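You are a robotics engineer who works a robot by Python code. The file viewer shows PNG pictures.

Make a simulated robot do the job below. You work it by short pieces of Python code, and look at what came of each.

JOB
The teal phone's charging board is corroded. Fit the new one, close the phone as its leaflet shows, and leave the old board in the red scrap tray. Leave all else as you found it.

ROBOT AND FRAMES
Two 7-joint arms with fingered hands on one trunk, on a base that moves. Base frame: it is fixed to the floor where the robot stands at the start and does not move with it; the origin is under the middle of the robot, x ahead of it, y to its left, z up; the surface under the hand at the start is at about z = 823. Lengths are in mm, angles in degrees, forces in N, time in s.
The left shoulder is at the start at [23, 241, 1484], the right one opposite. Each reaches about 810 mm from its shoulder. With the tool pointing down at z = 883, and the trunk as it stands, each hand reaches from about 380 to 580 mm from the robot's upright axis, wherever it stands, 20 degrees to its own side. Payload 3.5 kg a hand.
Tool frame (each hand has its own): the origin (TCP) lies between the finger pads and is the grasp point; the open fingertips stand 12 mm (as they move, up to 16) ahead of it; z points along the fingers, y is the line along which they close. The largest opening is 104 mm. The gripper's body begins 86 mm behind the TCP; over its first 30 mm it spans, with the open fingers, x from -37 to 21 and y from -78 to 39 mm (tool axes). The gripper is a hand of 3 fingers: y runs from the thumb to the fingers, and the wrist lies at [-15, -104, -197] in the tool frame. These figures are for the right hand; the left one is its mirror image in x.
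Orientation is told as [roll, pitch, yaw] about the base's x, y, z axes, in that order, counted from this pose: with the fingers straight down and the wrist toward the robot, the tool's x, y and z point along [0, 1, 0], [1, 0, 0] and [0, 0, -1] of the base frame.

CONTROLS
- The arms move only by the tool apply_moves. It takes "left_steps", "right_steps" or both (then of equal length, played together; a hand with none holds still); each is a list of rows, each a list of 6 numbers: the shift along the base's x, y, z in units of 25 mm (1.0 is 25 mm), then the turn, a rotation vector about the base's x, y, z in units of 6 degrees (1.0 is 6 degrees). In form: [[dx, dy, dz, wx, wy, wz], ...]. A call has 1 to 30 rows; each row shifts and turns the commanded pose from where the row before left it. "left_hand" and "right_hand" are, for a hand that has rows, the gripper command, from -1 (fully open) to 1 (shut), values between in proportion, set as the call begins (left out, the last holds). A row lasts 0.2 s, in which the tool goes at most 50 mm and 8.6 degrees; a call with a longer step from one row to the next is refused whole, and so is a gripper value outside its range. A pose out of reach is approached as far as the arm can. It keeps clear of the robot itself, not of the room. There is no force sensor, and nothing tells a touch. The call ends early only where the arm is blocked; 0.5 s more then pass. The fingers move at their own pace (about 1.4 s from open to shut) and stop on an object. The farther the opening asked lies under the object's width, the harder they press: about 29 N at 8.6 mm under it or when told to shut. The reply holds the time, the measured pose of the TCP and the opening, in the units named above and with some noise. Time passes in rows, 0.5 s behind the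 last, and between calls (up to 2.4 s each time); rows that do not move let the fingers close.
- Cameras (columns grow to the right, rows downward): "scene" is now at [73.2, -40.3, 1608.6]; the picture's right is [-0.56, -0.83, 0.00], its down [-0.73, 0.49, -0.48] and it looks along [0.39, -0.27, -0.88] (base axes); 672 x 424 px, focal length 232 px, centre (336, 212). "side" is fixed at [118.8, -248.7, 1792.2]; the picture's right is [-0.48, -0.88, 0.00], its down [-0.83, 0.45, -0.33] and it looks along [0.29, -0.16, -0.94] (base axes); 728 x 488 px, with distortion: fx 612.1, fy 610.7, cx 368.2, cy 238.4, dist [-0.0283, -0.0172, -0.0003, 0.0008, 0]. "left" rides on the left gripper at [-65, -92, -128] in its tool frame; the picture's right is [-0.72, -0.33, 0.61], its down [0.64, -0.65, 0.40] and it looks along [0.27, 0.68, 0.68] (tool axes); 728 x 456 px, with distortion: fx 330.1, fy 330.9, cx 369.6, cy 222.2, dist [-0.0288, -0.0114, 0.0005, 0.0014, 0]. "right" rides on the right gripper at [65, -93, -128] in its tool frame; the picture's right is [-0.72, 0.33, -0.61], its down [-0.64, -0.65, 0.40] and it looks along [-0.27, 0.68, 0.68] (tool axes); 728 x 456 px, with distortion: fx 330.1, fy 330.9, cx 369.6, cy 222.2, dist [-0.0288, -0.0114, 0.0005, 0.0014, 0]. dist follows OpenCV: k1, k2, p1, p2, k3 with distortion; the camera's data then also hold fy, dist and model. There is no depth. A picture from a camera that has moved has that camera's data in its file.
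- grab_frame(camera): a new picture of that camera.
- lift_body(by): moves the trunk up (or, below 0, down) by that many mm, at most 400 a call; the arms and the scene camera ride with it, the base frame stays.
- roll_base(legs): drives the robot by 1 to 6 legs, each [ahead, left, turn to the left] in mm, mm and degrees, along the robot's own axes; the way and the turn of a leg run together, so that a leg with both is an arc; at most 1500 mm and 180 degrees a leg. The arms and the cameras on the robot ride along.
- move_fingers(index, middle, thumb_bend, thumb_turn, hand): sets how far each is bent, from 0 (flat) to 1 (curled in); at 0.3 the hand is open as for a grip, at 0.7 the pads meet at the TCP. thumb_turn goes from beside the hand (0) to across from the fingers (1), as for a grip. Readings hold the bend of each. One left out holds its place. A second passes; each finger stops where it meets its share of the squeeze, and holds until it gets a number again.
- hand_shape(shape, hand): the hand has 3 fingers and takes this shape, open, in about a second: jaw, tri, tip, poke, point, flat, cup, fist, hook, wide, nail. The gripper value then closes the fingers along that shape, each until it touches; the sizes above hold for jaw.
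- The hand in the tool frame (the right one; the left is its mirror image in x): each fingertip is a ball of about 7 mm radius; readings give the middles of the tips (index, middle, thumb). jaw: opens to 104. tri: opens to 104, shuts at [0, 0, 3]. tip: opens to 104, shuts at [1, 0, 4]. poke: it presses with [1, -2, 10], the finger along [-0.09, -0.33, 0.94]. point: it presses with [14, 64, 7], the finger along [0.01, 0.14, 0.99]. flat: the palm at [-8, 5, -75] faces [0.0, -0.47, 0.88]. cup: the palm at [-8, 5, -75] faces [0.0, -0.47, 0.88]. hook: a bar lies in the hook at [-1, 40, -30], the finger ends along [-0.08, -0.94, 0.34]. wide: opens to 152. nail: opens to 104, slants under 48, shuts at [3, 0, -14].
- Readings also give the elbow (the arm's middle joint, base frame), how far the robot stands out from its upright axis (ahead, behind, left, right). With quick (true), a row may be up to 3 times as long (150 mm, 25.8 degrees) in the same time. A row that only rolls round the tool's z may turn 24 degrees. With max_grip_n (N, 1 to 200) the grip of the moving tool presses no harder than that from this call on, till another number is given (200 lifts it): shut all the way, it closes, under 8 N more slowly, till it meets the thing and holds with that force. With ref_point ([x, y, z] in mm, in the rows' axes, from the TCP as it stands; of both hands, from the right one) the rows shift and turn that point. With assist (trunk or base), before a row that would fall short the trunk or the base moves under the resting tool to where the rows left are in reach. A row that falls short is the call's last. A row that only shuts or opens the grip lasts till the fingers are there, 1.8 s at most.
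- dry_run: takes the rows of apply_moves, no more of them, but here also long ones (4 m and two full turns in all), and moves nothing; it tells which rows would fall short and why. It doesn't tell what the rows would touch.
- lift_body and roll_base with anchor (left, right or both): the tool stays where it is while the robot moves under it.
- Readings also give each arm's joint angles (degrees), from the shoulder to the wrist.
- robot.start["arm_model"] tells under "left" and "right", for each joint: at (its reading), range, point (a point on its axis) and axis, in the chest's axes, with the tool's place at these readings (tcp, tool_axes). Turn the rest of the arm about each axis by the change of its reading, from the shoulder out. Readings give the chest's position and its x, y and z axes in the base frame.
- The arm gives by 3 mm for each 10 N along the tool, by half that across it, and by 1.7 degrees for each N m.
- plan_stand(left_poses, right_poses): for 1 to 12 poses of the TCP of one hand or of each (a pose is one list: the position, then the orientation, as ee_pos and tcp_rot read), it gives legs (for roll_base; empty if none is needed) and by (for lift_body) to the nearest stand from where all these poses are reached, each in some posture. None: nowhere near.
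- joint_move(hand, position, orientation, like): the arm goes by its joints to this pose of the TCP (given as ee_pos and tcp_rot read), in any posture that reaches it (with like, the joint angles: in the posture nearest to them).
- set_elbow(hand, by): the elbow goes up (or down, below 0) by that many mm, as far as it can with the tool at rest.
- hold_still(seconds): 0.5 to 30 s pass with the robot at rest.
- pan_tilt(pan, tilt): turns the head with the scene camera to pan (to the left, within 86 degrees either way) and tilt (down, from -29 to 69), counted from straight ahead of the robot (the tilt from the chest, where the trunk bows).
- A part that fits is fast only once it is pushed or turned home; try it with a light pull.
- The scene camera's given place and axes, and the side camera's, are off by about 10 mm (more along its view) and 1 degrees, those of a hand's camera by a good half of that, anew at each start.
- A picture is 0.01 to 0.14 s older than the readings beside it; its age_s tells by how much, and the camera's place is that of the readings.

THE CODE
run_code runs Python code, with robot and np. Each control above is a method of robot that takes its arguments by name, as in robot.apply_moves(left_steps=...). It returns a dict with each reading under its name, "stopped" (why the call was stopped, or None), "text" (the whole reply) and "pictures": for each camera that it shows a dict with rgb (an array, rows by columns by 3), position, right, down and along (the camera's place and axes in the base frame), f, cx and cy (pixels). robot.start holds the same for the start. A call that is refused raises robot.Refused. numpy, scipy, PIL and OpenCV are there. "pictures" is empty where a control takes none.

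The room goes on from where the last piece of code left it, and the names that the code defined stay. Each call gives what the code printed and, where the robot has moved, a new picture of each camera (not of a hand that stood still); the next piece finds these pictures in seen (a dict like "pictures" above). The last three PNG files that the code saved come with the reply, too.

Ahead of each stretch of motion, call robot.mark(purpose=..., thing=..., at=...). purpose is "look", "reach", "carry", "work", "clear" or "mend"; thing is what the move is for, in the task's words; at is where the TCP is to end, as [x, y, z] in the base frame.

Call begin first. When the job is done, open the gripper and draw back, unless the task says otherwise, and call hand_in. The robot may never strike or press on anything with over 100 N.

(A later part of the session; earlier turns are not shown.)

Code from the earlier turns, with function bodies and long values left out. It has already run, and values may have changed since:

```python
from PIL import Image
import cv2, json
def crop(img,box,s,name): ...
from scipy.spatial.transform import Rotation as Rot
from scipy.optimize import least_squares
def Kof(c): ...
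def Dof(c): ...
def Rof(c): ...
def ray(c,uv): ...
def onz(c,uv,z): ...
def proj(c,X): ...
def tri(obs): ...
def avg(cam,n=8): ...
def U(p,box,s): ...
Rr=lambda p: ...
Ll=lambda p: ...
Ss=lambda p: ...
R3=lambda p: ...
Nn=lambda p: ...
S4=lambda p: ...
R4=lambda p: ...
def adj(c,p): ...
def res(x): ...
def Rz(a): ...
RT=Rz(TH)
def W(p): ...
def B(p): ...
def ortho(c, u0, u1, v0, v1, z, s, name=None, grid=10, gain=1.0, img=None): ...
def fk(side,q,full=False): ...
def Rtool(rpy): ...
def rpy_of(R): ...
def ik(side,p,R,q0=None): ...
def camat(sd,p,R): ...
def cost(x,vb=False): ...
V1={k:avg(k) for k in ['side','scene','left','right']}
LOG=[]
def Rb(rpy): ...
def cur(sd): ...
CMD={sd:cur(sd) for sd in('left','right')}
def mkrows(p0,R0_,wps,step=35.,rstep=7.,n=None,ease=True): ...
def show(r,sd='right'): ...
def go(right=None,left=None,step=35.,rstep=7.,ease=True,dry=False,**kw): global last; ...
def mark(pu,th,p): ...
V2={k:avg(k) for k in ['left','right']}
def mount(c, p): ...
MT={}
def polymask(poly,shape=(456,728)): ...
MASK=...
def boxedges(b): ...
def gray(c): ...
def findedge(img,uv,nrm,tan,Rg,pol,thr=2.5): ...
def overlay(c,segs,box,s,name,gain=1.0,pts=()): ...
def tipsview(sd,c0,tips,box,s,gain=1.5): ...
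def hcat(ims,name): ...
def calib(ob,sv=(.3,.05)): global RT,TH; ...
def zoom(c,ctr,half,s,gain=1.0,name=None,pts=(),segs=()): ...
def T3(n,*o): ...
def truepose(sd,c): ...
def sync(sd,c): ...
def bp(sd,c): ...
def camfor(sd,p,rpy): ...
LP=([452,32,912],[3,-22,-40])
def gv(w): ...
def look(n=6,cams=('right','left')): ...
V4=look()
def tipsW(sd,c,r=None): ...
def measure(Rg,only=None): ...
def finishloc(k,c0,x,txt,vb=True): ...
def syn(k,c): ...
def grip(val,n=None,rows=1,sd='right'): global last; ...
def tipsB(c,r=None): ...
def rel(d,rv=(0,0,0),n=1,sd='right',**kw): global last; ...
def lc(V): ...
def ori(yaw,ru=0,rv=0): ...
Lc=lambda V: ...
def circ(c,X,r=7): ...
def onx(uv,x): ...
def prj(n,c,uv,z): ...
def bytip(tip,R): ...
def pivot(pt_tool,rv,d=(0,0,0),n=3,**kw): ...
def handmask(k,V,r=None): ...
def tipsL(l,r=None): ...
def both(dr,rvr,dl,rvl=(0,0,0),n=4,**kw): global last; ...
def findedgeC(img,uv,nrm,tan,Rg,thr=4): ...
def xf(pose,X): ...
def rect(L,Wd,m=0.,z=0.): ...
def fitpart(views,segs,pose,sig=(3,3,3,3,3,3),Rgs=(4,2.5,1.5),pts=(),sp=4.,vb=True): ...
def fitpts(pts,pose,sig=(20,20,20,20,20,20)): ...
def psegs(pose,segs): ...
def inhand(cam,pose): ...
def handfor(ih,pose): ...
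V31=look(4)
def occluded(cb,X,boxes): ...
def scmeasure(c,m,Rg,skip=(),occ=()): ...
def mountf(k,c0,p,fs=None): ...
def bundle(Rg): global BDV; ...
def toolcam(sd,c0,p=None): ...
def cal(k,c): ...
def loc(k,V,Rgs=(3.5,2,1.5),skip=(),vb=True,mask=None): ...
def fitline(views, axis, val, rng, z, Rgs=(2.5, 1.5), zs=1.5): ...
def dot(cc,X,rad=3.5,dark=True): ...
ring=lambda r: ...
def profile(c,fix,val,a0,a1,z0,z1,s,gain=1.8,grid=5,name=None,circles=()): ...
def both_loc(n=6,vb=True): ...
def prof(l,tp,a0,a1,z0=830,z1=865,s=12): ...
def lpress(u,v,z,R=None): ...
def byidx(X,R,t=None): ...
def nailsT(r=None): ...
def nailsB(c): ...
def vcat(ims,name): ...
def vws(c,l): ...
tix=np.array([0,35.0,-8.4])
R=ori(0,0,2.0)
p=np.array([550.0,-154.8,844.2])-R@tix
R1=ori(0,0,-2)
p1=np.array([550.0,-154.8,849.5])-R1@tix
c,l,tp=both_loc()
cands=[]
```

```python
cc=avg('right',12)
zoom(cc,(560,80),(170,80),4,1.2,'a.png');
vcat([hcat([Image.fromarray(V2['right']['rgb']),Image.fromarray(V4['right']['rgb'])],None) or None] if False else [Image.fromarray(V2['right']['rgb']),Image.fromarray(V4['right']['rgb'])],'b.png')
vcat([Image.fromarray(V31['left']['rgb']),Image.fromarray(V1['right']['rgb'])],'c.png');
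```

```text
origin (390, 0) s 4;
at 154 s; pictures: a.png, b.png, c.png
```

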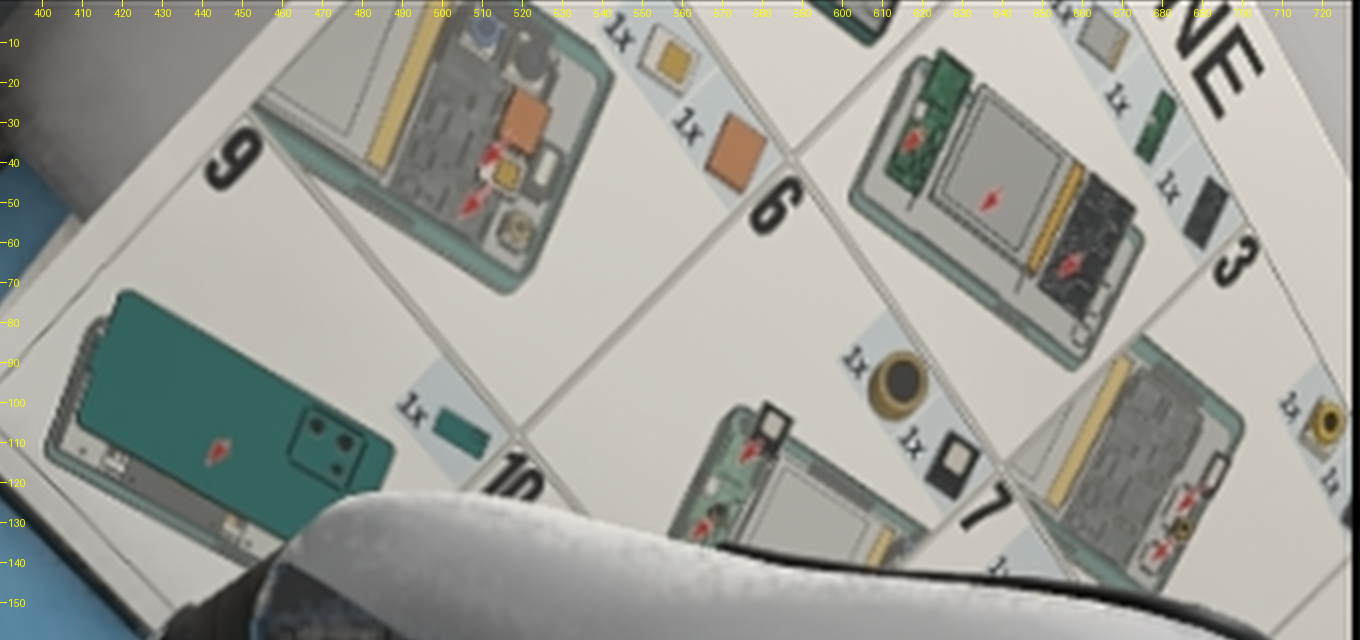

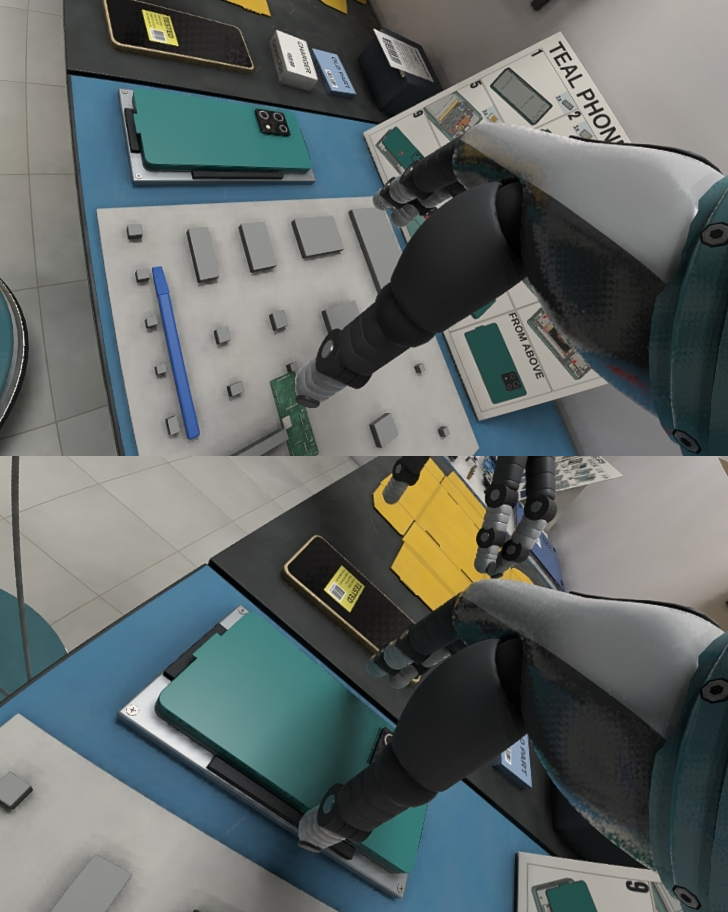

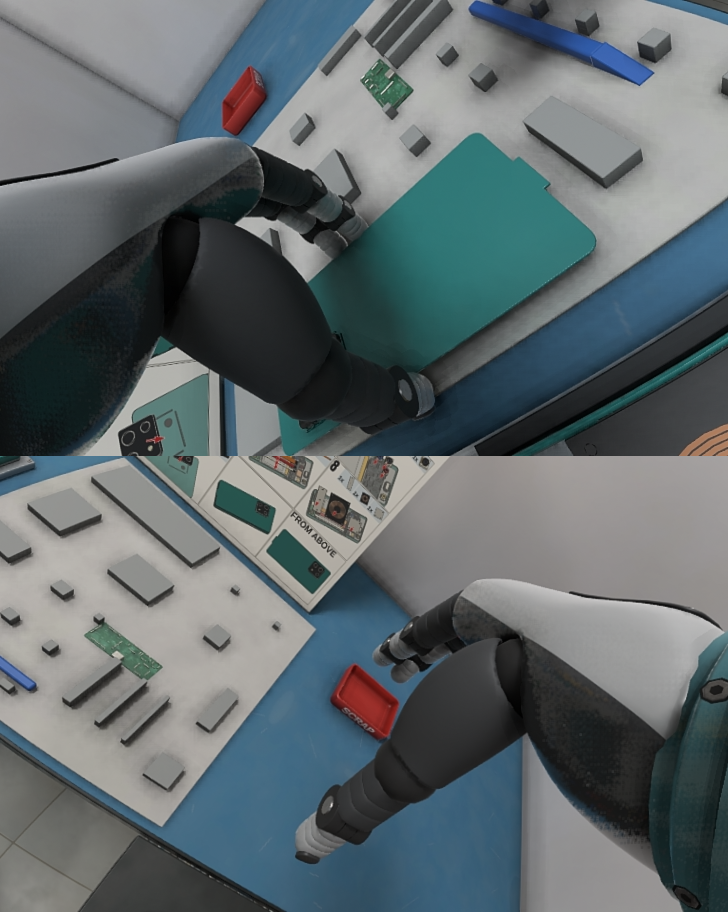

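```python
syn('right',c); l=loc('left',{'left':avg('left',6),'right':c}); syn('left',l)
tix=np.array([1.5,27,-14.]); R=ori(0,0,6)
pR=np.array([466,-147,848.5])-R@tix
RLn=ori(-90,-5,0); pL=np.array([521,-150,868.])
print(pR)
go(right=[(c['tcp']+[-6,0,6],ori(0,0,-1)),(pR+[8,0,5],R),(pR,R)],left=[(l['tcp']+[8,-4,8],l['Rt']),(l['tcp']+[21,-25,14],ori(-90,-18,0)),(pL,RLn)],dry=True)
```

```text
left n 82 med 0.11 sd [0.32 0.14 0.44] TCP [499.86 -61.43 864.91] [ -0.11 -29.9  -89.81] -cmd [-0.14  0.57 -3.09]
[ 437.68 -148.5   837.4 ]
6 every row is in reach
left fingertips at the last pose, as now bent (base frame): [[464.0, -280.0, 864.0], [477.0, -273.0, 914.0], [462.0, -271.0, 908.0]]
right fingertips at the last pose, as now bent (base frame): [[420.0, -264.0, 835.0], [384.0, -262.0, 878.0], [353.0, -246.0, 843.0]]
at 154 s; pictures: scene, side
```

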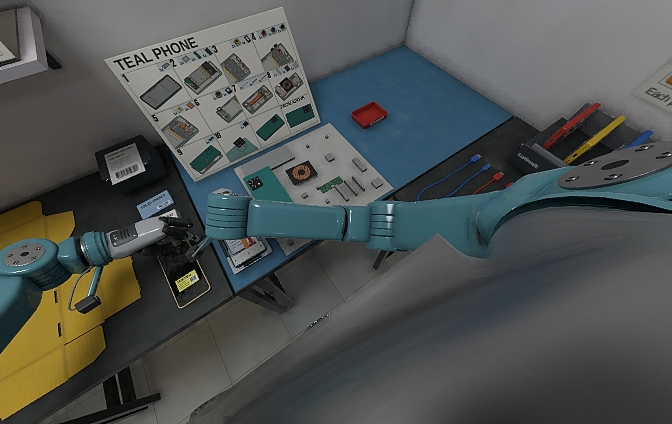

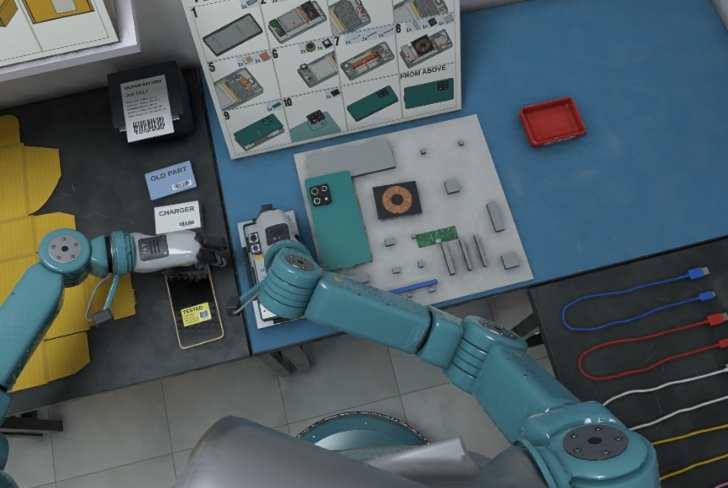

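```python
CMD['right']=(W(c['tcp']-[.5,-.5,3.8]),RT@ori(0,0,-4.4))
pR=np.array([458,-147,848.5])-R@tix
mark('mend','shield',pR)
r=go(right=[(c['tcp']+[-4,0,7],ori(0,0,-2)),(pR+[10,0,9],R),(pR+[0,0,1],R)],left=[(l['tcp']+[6,0,8],l['Rt']),(np.array([521,-95,880.]),ori(-90,-10,0))],right_hand=gv(40),max_grip_n=5,step=25)
r=robot.hand_shape(shape='nail',hand='left'); last=r; LOG.append(r); show(r,'left'); show(r)
MASK_POKE_L=MASK['left'].copy(); MASK['left']=np.roll(MASK['right'][:,::-1],12,1)|False; MASK['left'][:,:12]=MASK['left'][:,12:13]
tth=np.array([-2,-25.,-15]); pL=np.array([521,-136.5,851.])-RLn@tth; print(pL)
r=go(left=[(pL+[0,12,22],RLn),(pL+[0,0,14],RLn)],left_hand=gv(36),max_grip_n=5,step=18)
c,l,tp=both_loc(); l=loc('left',{'left':l,'right':c}) if False else l
print(l['tcp'],rpy_of(l['Rt']),tipsL(l))
```

```text
right t 155.9 bench [ 431.75 -149.77  837.1 ] [ 0.2   5.6  -0.08] w 40.8 tips [[1.1, 26.8, -13.9], [-8.9, -4.5, -46.8], [1.0, -28.1, -14.6]] bend [0.65, 0.93, 0.42, 1.0] stop None []
left t 155.9 bench [521.42 -95.75 878.9 ] [ -0.2  -10.1  -89.98] w 0.2 tips [[-2.3, 0.8, 2.7], [9.3, -3.9, -46.8], [-6.4, -2.7, -41.1]] bend [0.71, 0.93, 1.0, 1.0] stop None []
left t 156.8 bench [521.27 -95.58 878.8 ] [ -0.2  -10.2  -89.98] w 91.0 tips [[0.3, 57.2, 3.7], [9.3, -3.9, -46.8], [-0.4, -55.3, 3.2]] bend [0.32, 0.93, 0.35, 0.98] stop None []
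right t 156.8 bench [ 432.14 -149.67  837.4 ] [ 0.2   5.6  -0.08] w 40.8 tips [[1.1, 26.8, -13.9], [-8.9, -4.5, -46.8], [1.0, -28.1, -14.6]] bend [0.65, 0.93, 0.42, 1.0] stop None []
[ 523.   -162.71  838.24]
left t 158.6 bench [ 522.17 -163.51  853.1 ] [ -0.    -5.2  -89.88] w 35.5 tips [[-1.9, 23.3, -14.9], [9.0, -3.6, -48.1], [-1.0, -26.7, -14.6]] bend [0.7, 0.93, 0.45, 1.0] stop None []
right n 47 med 0.06 sd [0.16 0.22 0.28] TCP [ 430.66 -148.74  838.51] [-0.03  5.57 -0.2 ] -cmd [ 0.97 -0.24  0.11]
idx [ 458.68 -147.73  849.74] th [ 404.11 -147.64  855.77]
[ 523.03 -163.4   852.72] [ -0.06  -5.24 -90.  ] [[ 521.14 -185.24  869.69]
 [ 532.08 -155.42  900.28]
 [ 522.04 -135.48  864.82]]
at 159 s; pictures: scene, right, left, side
```

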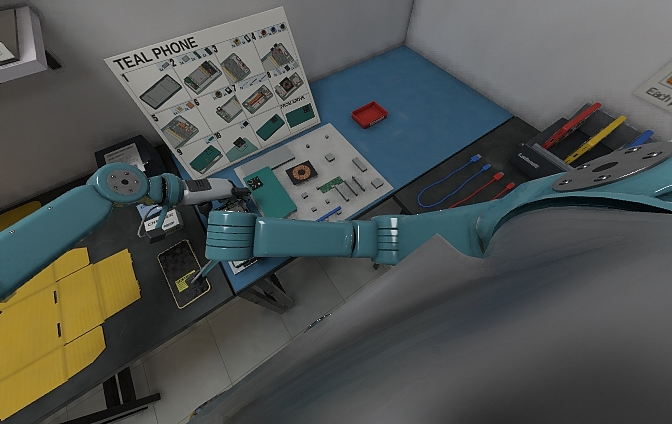

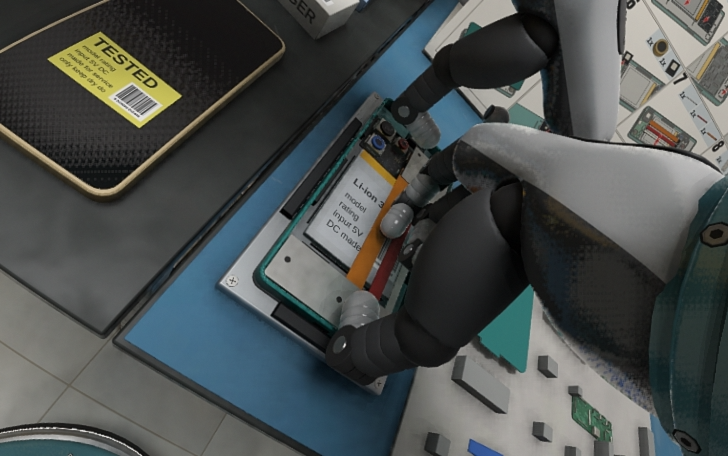

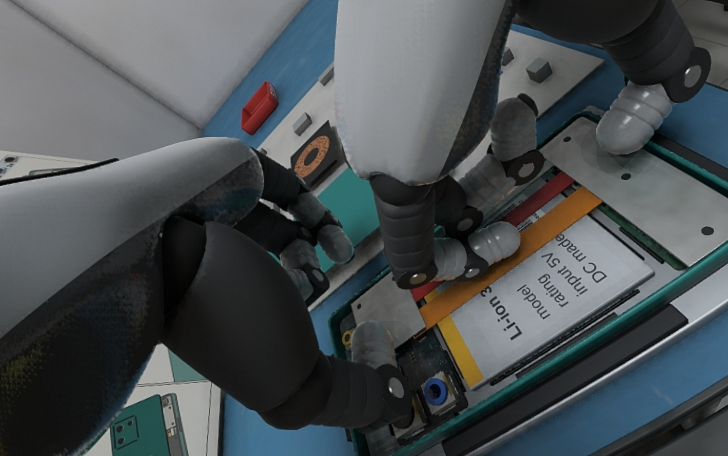

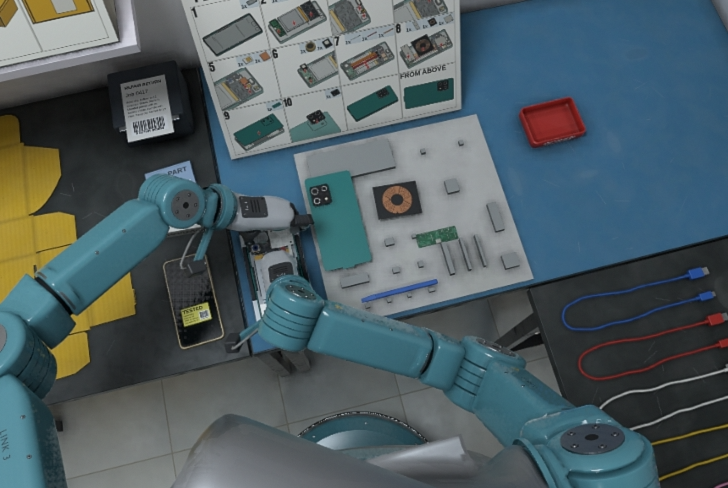

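```python
syn('right',c); syn('left',l)
tth=np.array(last['left_fingertips'][2]); pL=np.array([521,-136.0,849.])-RLn@tth
mark('work','shield',pL)
r=go(right=[(c['tcp']+[0,0,-10.3],c['Rt'])],left=[(pL,RLn)],step=6,ease=False)
c,l,tp=both_loc(); tl=tipsL(l); print(l['tcp'],tl[2])
a=ortho(l,495,550,-165,-110,837.9,10,None,gain=1.4,grid=5)
b=profile(c,'u',tl[2,0],-165,-110,825,865,10,gain=1.6,circles=[(tl[2,1],tl[2,2],8.3)])
hcat([a,b],'a.png');
```

```text
right t 159.7 bench [ 432.26 -147.78  830.1 ] [ 0.3   4.8  -0.18] w 41.1 tips [[1.7, 25.6, -14.2], [-8.9, -4.5, -46.8], [1.0, -28.1, -14.6]] bend [0.67, 0.93, 0.42, 1.0] stop None []
left t 159.7 bench [ 520.91 -164.98  834.9 ] [ -0.    -5.2  -89.88] w 36.7 tips [[-2.5, 25.1, -14.0], [9.6, -4.9, -47.4], [-0.7, -25.9, -15.0]] bend [0.67, 0.93, 0.46, 1.0] stop None []
right n 44 med 0.09 sd [0.17 0.22 0.29] TCP [ 432.27 -149.01  830.77] [ 0.23  4.81 -0.18] -cmd [ 1.61 -0.27  2.56]
idx [ 458.98 -147.45  842.78] th [ 405.5  -147.98  847.68]
[ 521.68 -162.89  835.11] [ 521.   -135.73  847.69]
at 160 s; pictures: scene, right, left, side, a.png
```

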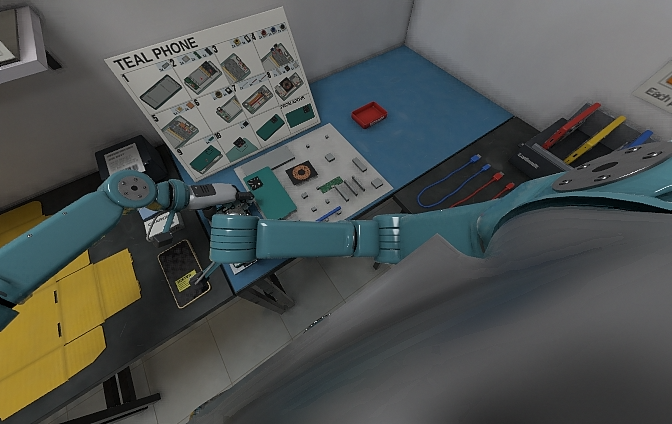

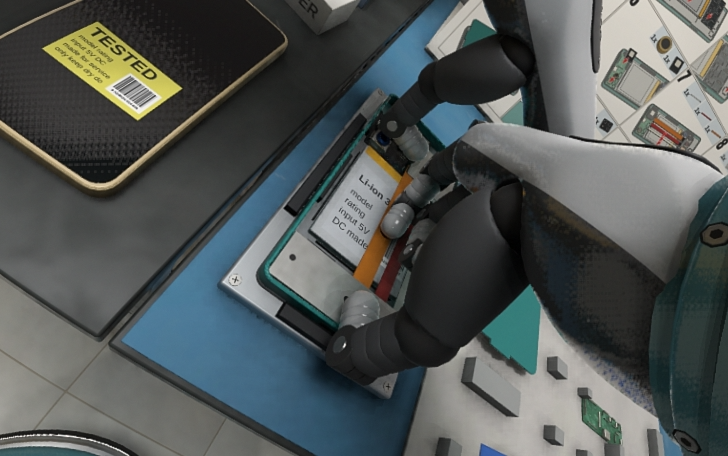

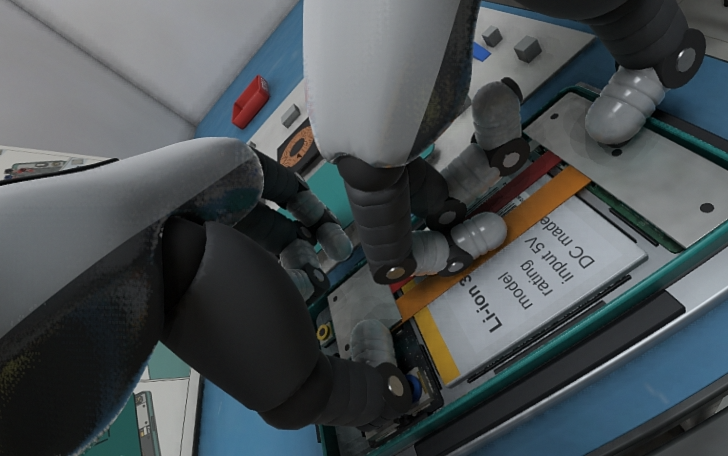

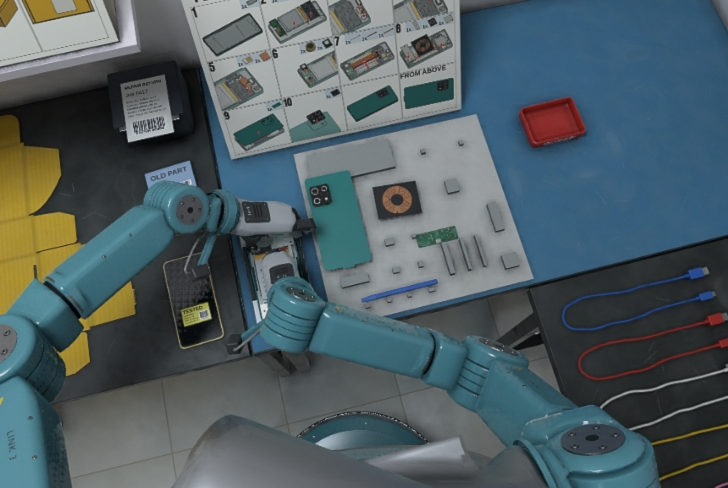

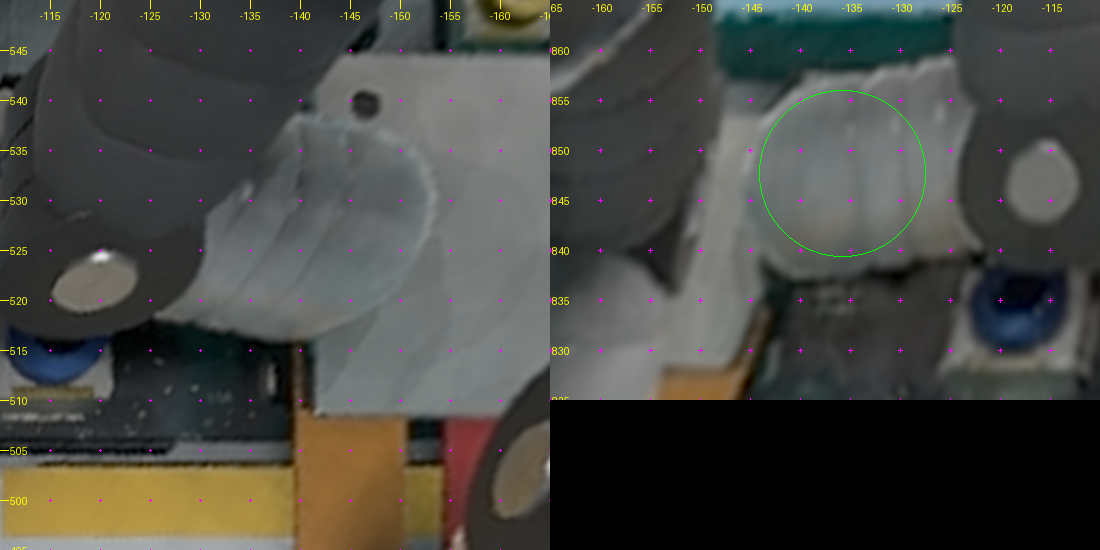

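```python
r=both((0,0,-1.8),(0,0,0),(0,0,-3.6)) if False else None
pr,Rr=CMD['right']; pl,Rl_=CMD['left']; pr=B(pr); pl=B(pl); Rr=RT.T@Rr; Rl_=RT.T@Rl_
r=go(right=[(pr+[0,0,-1.8],Rr)],left=[(pl+[0,0,-3.7],Rl_),(pl+[0,-5.5,-3.7],Rl_)],step=3,ease=False)
c,l,tp=both_loc(); tl=tipsL(l); print(l['tcp'],l['tcp']-B(CMD['left'][0]),tl[2])
def viewL(tl,u0=495,u1=550,v0=-185,v1=-110):
    a=ortho(l,u0,u1,v0,v1,837.9,9,None,gain=1.4,grid=5)
    b=profile(c,'u',tl[2,0],v0+20,v1,820,875,9,gain=1.6,circles=[(tl[2,1],tl[2,2],8.3)])
    hcat([a,b],'a.png')
viewL(tl)
```

```text
right t 161.7 bench [ 431.07 -149.13  830.9 ] [ 0.4   4.5  -0.18] w 40.9 tips [[1.8, 27.5, -13.3], [-8.9, -4.5, -46.8], [1.0, -28.1, -14.6]] bend [0.65, 0.93, 0.42, 1.0] stop None []
left t 161.7 bench [ 521.55 -169.36  833.9 ] [ -0.    -5.2  -89.88] w 36.7 tips [[-2.5, 25.1, -14.0], [9.6, -4.9, -47.4], [-0.7, -25.9, -15.0]] bend [0.67, 0.93, 0.46, 1.0] stop None []
right n 43 med 0.05 sd [0.17 0.23 0.29] TCP [ 431.22 -148.41  832.  ] [ 0.4   4.51 -0.13] -cmd [0.56 0.34 5.59]
idx [ 459.69 -146.76  843.11] th [ 404.36 -147.45  848.77]
[ 521.46 -168.58  832.32] [-0.54  0.79 -0.76] [ 520.76 -141.44  844.93]
at 162 s; pictures: scene, left, side, a.png
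```

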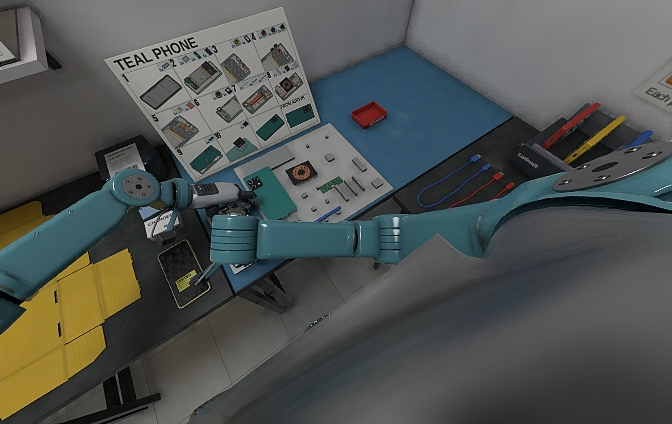

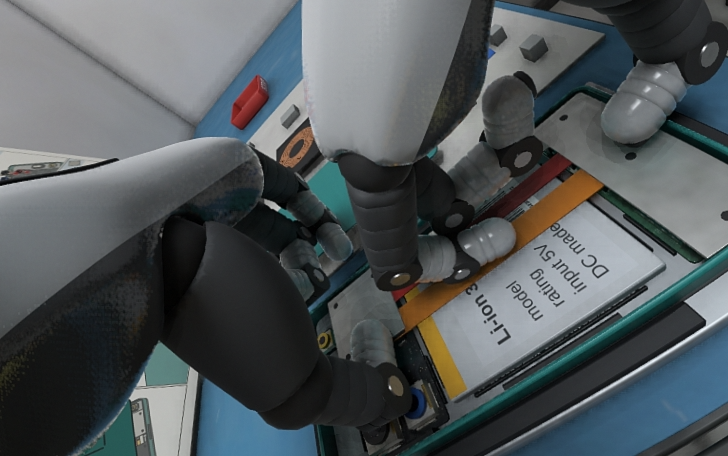

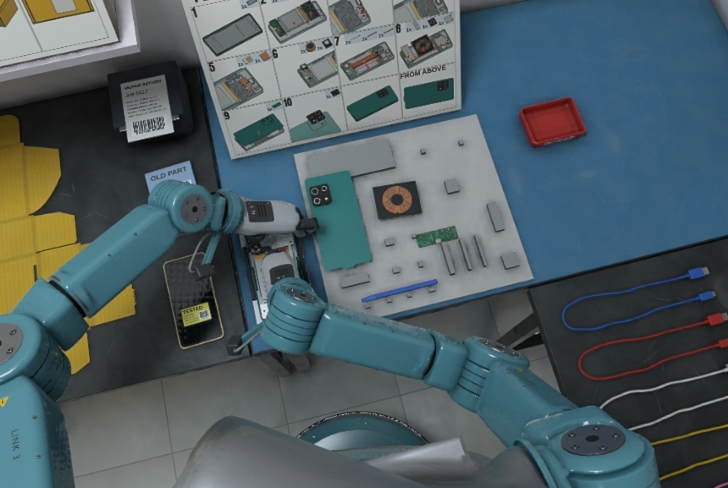

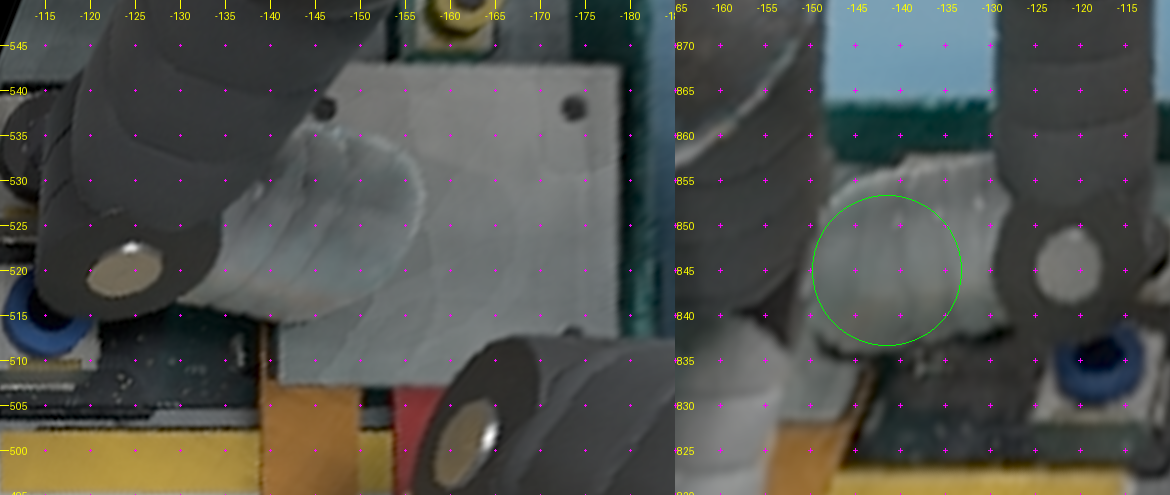

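```python
V={k:avg(k,8) for k in('right','left')}
c=loc('right',V); l=loc('left',V)
ortho(c,385,570,-190,-95,836,6,'a.png',gain=1.4,grid=5);
ortho(l,385,570,-190,-95,836,6,'b.png',gain=1.4,grid=5);
im=l['rgb'].copy(); im[l['mask']]=im[l['mask']]//2+np.array([60,0,0],np.uint8); Image.fromarray(im).save('c.png')
```

```text
right n 43 med 0.05 sd [0.17 0.23 0.29] TCP [ 431.22 -148.41  832.  ] [ 0.4   4.51 -0.12] -cmd [0.56 0.34 5.59]
left n 4 med 0.10 sd [0.32 0.42 0.51] TCP [ 521.52 -168.59  832.43] [ -0.04  -5.17 -90.  ] -cmd [-0.48  0.78 -0.65]
at 162 s; pictures: a.png, b.png, c.png
```

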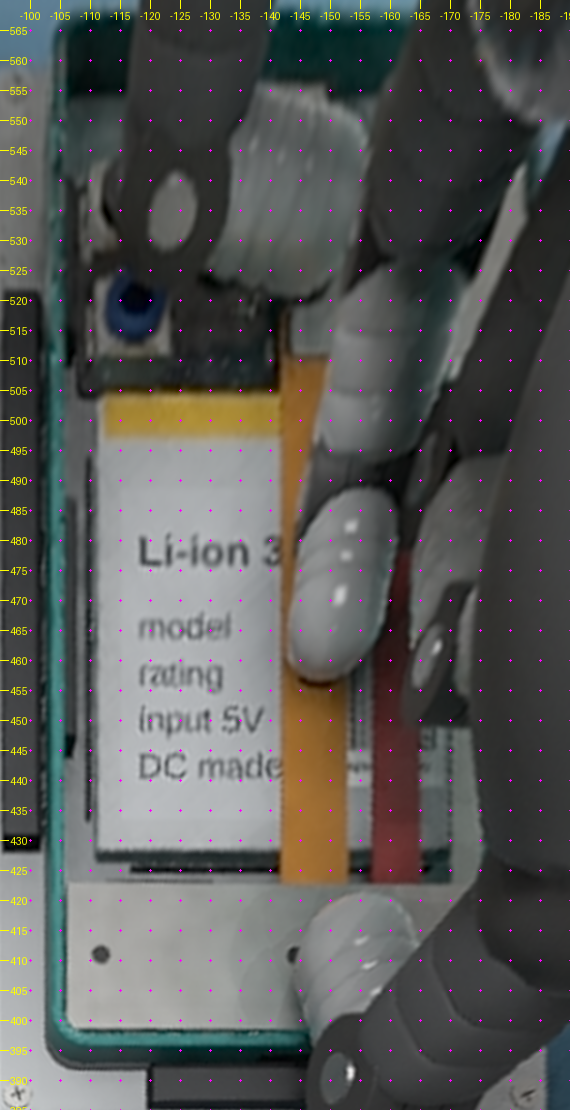

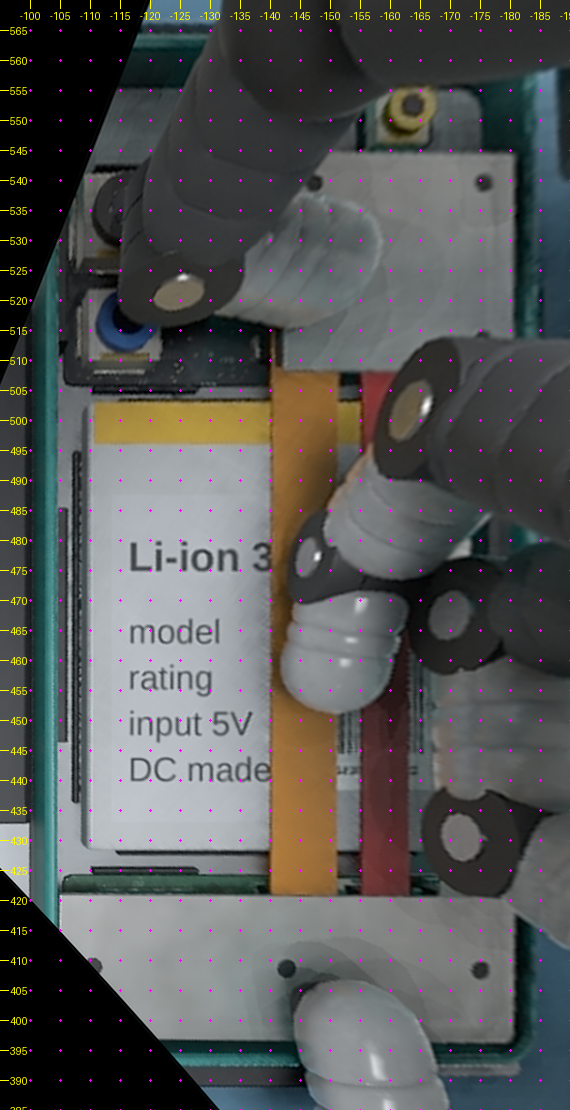

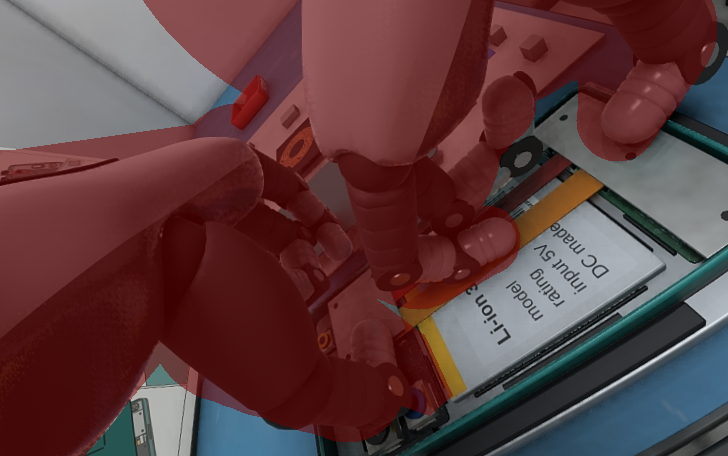

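```python
from scipy.ndimage import gaussian_filter
BU=np.arange(431.,502.5,.3); BVv=np.arange(-140.2,-113,.3); ZB=835.7
GU,GV=np.meshgrid(BU,BVv,indexing='ij'); GX=np.stack([GU,GV,np.full_like(GU,ZB)],-1).reshape(-1,3)
def shiftcam(c,d,yaw=0.):
    c=dict(c); Rz=Rot.from_euler('z',yaw,degrees=True).as_matrix(); o=W([467,-130,0])
    c['position']=Rz@(c['position']-o)+o+W(d)
    for k in('right','down','along'): c[k]=Rz@c[k]
    if 'tcp' in c: c['tcp']=Rz@(c['tcp']-B(o))+B(o)+np.array(d); c['Rt']=Rz@c['Rt']
    return c
def samp(c):
    uv=proj(c,W(GX)).reshape(*GU.shape,2).astype(np.float32)
    o=cv2.remap(c['fl'].astype(np.float32),uv[...,0],uv[...,1],cv2.INTER_CUBIC); ok=(uv[...,0]>3)&(uv[...,0]<724)&(uv[...,1]>3)&(uv[...,1]<452)
    return np.log(np.clip(o[...,2]*.5+o[...,1]*.5,0,255)+25),ok,o
def bp_(a,w,s):
    g=lambda s: gaussian_filter(a*w,s/.3)/np.maximum(gaussian_filter(w*1.,s/.3),1e-3)
    return g(s)-g(3.)
def alignB(c,T,ok0=None,yaw=False,vb=True,prior=3.):
    x=np.zeros(4); w=np.ones(GU.shape,bool) if ok0 is None else ok0.copy()
    w&=samp(c)[1]
    for s in(1.4,.8,.55,.55):
        t=bp_(T,w,s)
        def res(x):
            a=bp_(samp(shiftcam(c,x[:3],x[3]))[0],w,s); k=(a[w]@t[w])/(a[w]@a[w]+1e-9); k=np.std(t[w])/np.std(a[w])
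            return (a*k-t)/np.std(t[w])
        def f(x): r=res(x)[w][::3]; return np.r_[r,x[:3]/prior,x[3]/(.3 if yaw else .003)]
        sol=least_squares(f,x,diff_step=None,x_scale=1,loss='soft_l1',f_scale=.4,jac=lambda x:np.stack([(f(x+e*.12)-f(x-e*.12))/.24 for e in np.eye(4)],1),max_nfev=12); x=sol.x
        r=res(x)
        if s<1: w&=gaussian_filter(r*r,2/.3)<max(.6,3*np.median(r[w]**2))
    if vb: print('batt fit d',x,'rms %.2f'%np.sqrt(np.mean(r[w]**2)),'used %.2f'%w.mean())
    return shiftcam(c,x[:3],x[3])
Tc=samp(c)[0]
l2=alignB(l,Tc,yaw=False)
TB=samp(l2)[0]
c2=alignB(c,TB)
tl=tipsL(l2); print(l2['tcp'],tl[2])
hcat([Image.fromarray(np.clip(samp(k)[2],0,255).astype(np.uint8)[::-1,::-1]).resize((91*3,239*3)) for k in(c,l2)]+[ortho(l2,470,565,-190,-105,837.9,7,None,gain=1.4,grid=5)],'a.png');
```

```text
batt fit d [ 0.98 -1.07  1.24  0.  ] rms 0.19 used 1.00
batt fit d [-0.05  0.01  0.05 -0.  ] rms 0.19 used 1.00
[ 522.5  -169.66  833.66] [ 521.81 -142.51  846.27]
at 162 s; pictures: a.png
```

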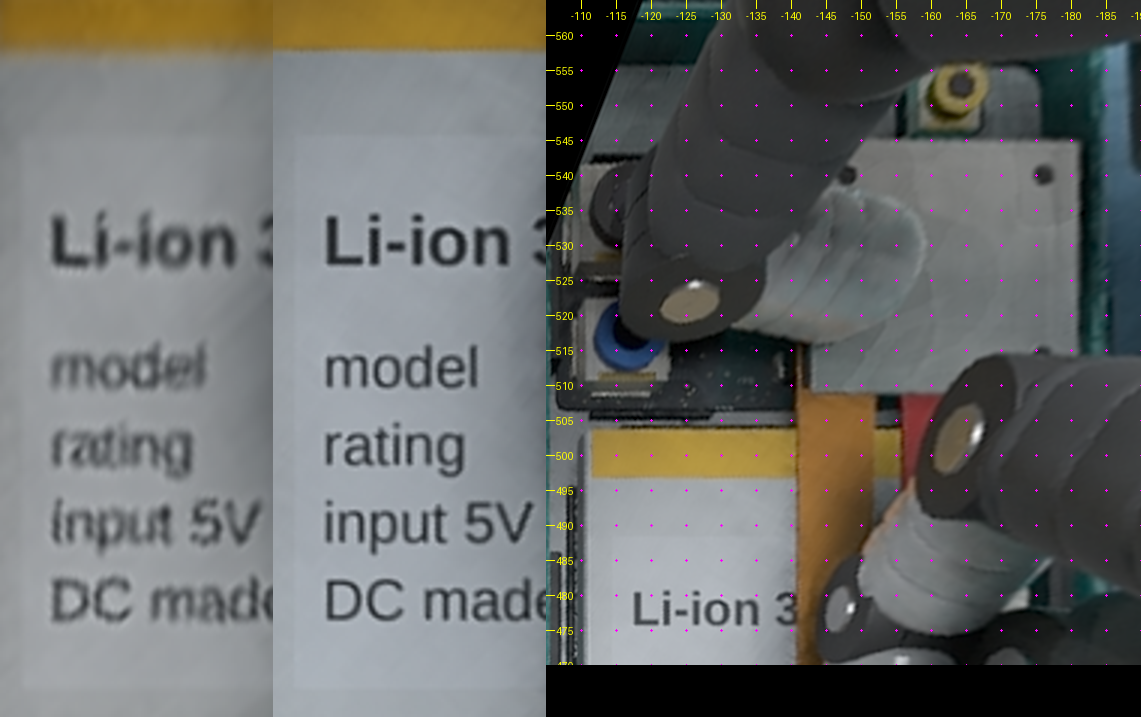

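```python
def tri(*obs):
    A=np.zeros((3,3)); b=np.zeros(3); ds=[]
    for cam,X in obs:
        o=B(cam['position']); d=np.array(X,float)-o; d/=np.linalg.norm(d); M=np.eye(3)-np.outer(d,d); A+=M; b+=M@o; ds.append((o,M))
    X=np.linalg.solve(A,b); return X,[float(np.linalg.norm(M@(X-o)).round(2)) for o,M in ds]
print(tri((l2,[521.8,-125.5,837.9]),(c,[535,-123.6,836])))
print(tri((l2,[517.0,-116.2,837.9]),(c,[521,-117.2,836])))
def locB(k,n=8,vb=True,yaw=False):
    cam=avg(k,n); c0=mountf(k,cam,MT[k]); tc=toolcam(k,cam); R=Rof(c0)@Rof(tc).T; p=c0['position']-R@tc['position']
    c0['tcp']=B(p); c0['Rt']=RT.T@R
    c0=alignB(c0,TB,vb=vb,yaw=yaw); c0['mask']=None
    if vb: print(k,'TCP',c0['tcp'],rpy_of(c0['Rt']),'-cmd',c0['tcp']-B(CMD[k][0]))
    return c0
l=locB('left'); c=locB('right')
```

```text
(array([ 514.58, -119.83,  850.05]), [0.0, 0.0])
(array([ 516.48, -116.13,  839.13]), [0.38, 0.38])
batt fit d [ 1.3  -1.05  0.25  0.  ] rms 0.01 used 1.00
left TCP [ 522.5  -169.67  833.66] [ -0.05  -5.18 -90.01] -cmd [ 0.5  -0.3   0.58]
batt fit d [-1.73  0.36 -0.47 -0.  ] rms 0.19 used 1.00
right TCP [ 431.22 -148.43  832.02] [ 0.36  4.5  -0.09] -cmd [0.57 0.31 5.61]
at 162 s; pictures: none, as the robot has not moved
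```

```python
syn('left',l); tth=np.array(last['left_fingertips'][2]); RLn=ori(-90,-10,0)
mark('mend','shield',np.array([521.2,-136.3,843.7])-RLn@tth)
r=go(left=[(np.array([521.2,-136.3,847])-RLn@tth,RLn),(np.array([521.2,-136.3,843.7])-RLn@tth,RLn)],step=4,rstep=3,ease=False)
l=locB('left'); tl=tipsL(l); print(tl[2])
```

```text
left t 162.8 bench [ 522.77 -164.59  834.1 ] [  0.1   -9.3  -89.88] w 36.7 tips [[-2.5, 25.1, -14.0], [9.6, -4.9, -47.4], [-0.7, -25.9, -15.0]] bend [0.67, 0.93, 0.46, 1.0] stop None []
batt fit d [ 1.54 -0.11  0.1  -0.  ] rms 0.08 used 1.00
left TCP [ 523.24 -163.84  834.14] [  0.02  -9.41 -89.88] -cmd [1.34 0.57 0.71]
[ 522.47 -135.84  844.7 ]
at 163 s; pictures: scene, left, side
```

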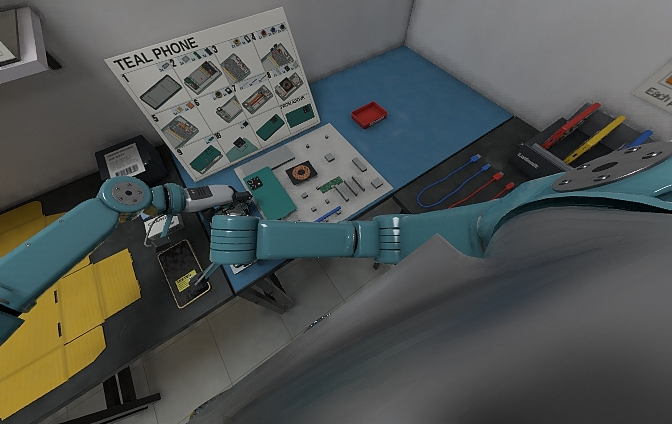

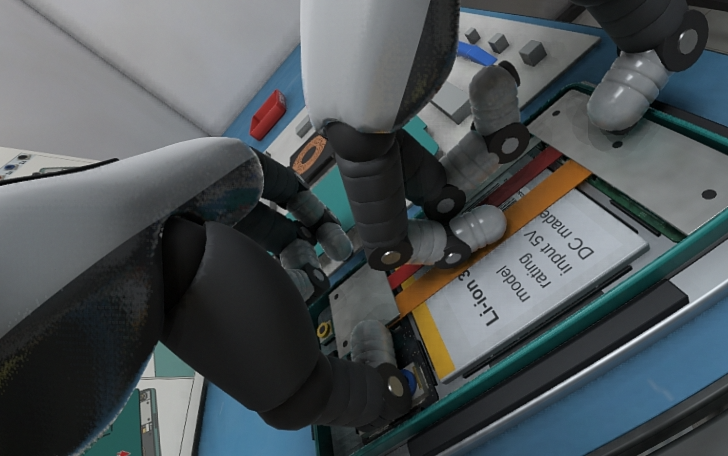

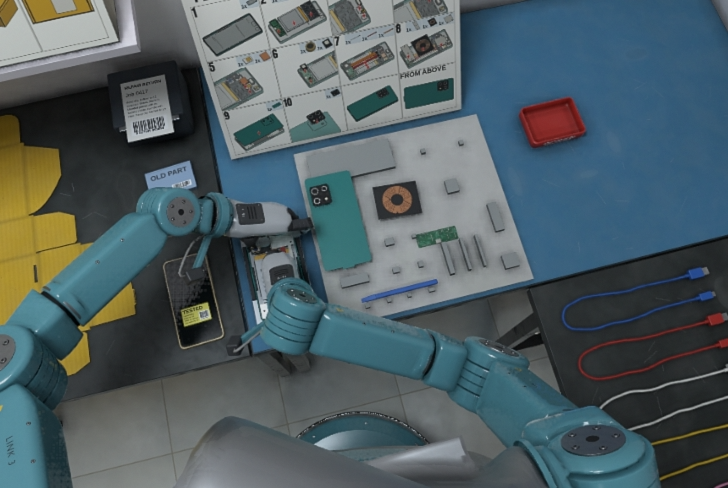

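```python
mark('work','shield',l['tcp']+[-1,-7.3,-.9])
r=rel([-1.0,-1.5,-0.9],n=1,sd='left'); r=rel([0,-5.8,0],n=2,sd='left')
l=locB('left'); c=locB('right'); tl=tipsL(l); print(tl[2]); viewL(tl)
```

```text
left t 163.4 bench [ 522.58 -164.64  834.  ] [  0.1   -9.2  -89.88] w 36.5 tips [[-2.5, 25.1, -14.0], [9.6, -4.9, -47.4], [-0.7, -25.9, -15.0]] bend [0.67, 0.93, 0.46, 1.0] stop None []
left t 164.2 bench [ 521.39 -167.96  833.5 ] [  0.1   -9.2  -89.88] w 37.0 tips [[-2.5, 25.1, -14.0], [9.6, -4.9, -47.4], [-2.0, -26.1, -15.4]] bend [0.67, 0.93, 0.46, 1.0] stop None []
batt fit d [ 0.58 -0.43 -0.01  0.  ] rms 0.09 used 1.00
left TCP [ 521.33 -168.67  834.18] [  0.09  -9.19 -89.9 ] -cmd [0.43 3.04 1.66]
batt fit d [-1.8   0.49 -0.35 -0.  ] rms 0.20 used 1.00
right TCP [ 430.71 -148.2   832.45] [ 0.33  4.45 -0.16] -cmd [0.05 0.55 6.04]
[ 519.25 -140.45  845.21]
at 164 s; pictures: scene, left, side, a.png
```

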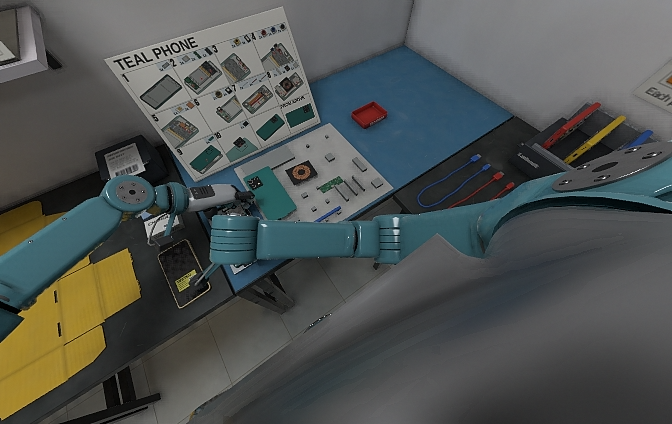

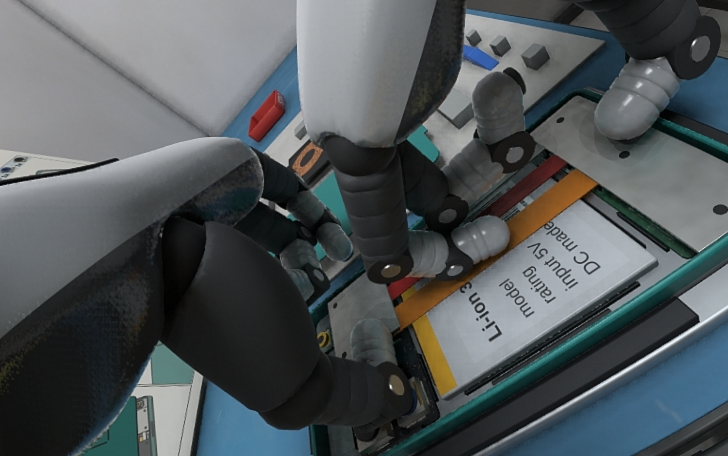

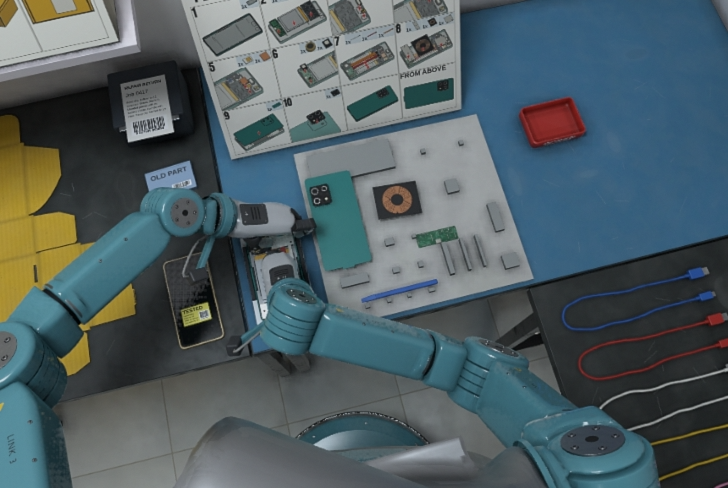

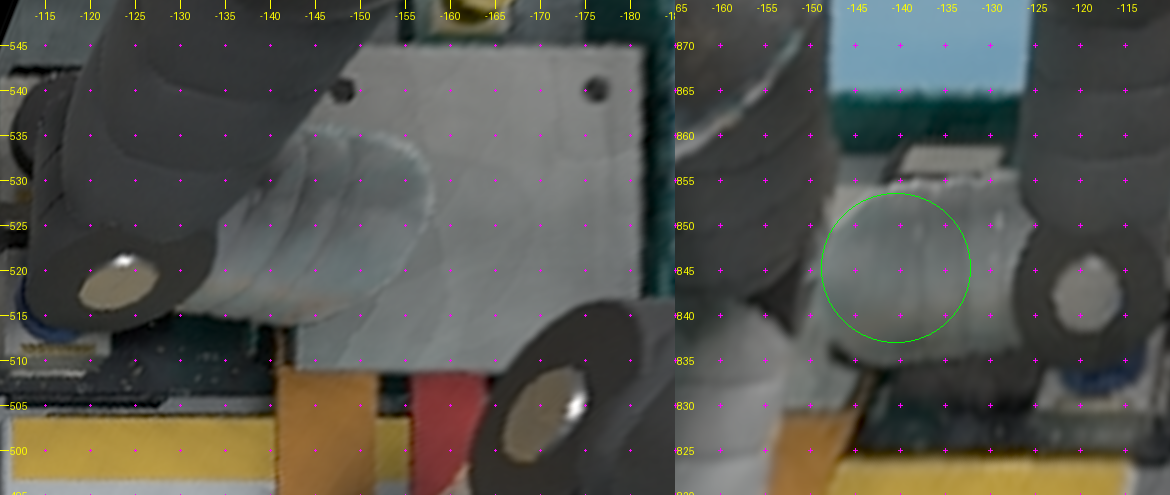

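```python
r=rel([0,0,4.0],n=3,sd='left')
l=locB('left'); c=locB('right'); tl=tipsL(l); print(tl[2]); viewL(tl)
```

```text
left t 165.2 bench [ 521.12 -171.65  835.9 ] [  0.    -9.2  -89.78] w 36.3 tips [[-2.5, 25.1, -14.0], [9.6, -4.9, -47.4], [-2.0, -26.1, -15.4]] bend [0.67, 0.93, 0.46, 1.0] stop None []
batt fit d [-0.54  0.26 -1.62  0.  ] rms 0.09 used 1.00
left TCP [ 521.55 -170.45  835.52] [  0.01  -9.31 -89.94] -cmd [ 0.65  1.26 -1.01]
batt fit d [-1.81  0.38 -0.46 -0.  ] rms 0.19 used 1.00
right TCP [ 430.9  -148.3   832.39] [ 0.38  4.45 -0.11] -cmd [0.24 0.44 5.98]
[ 519.52 -142.21  846.49]
at 165 s; pictures: scene, side, a.png
```

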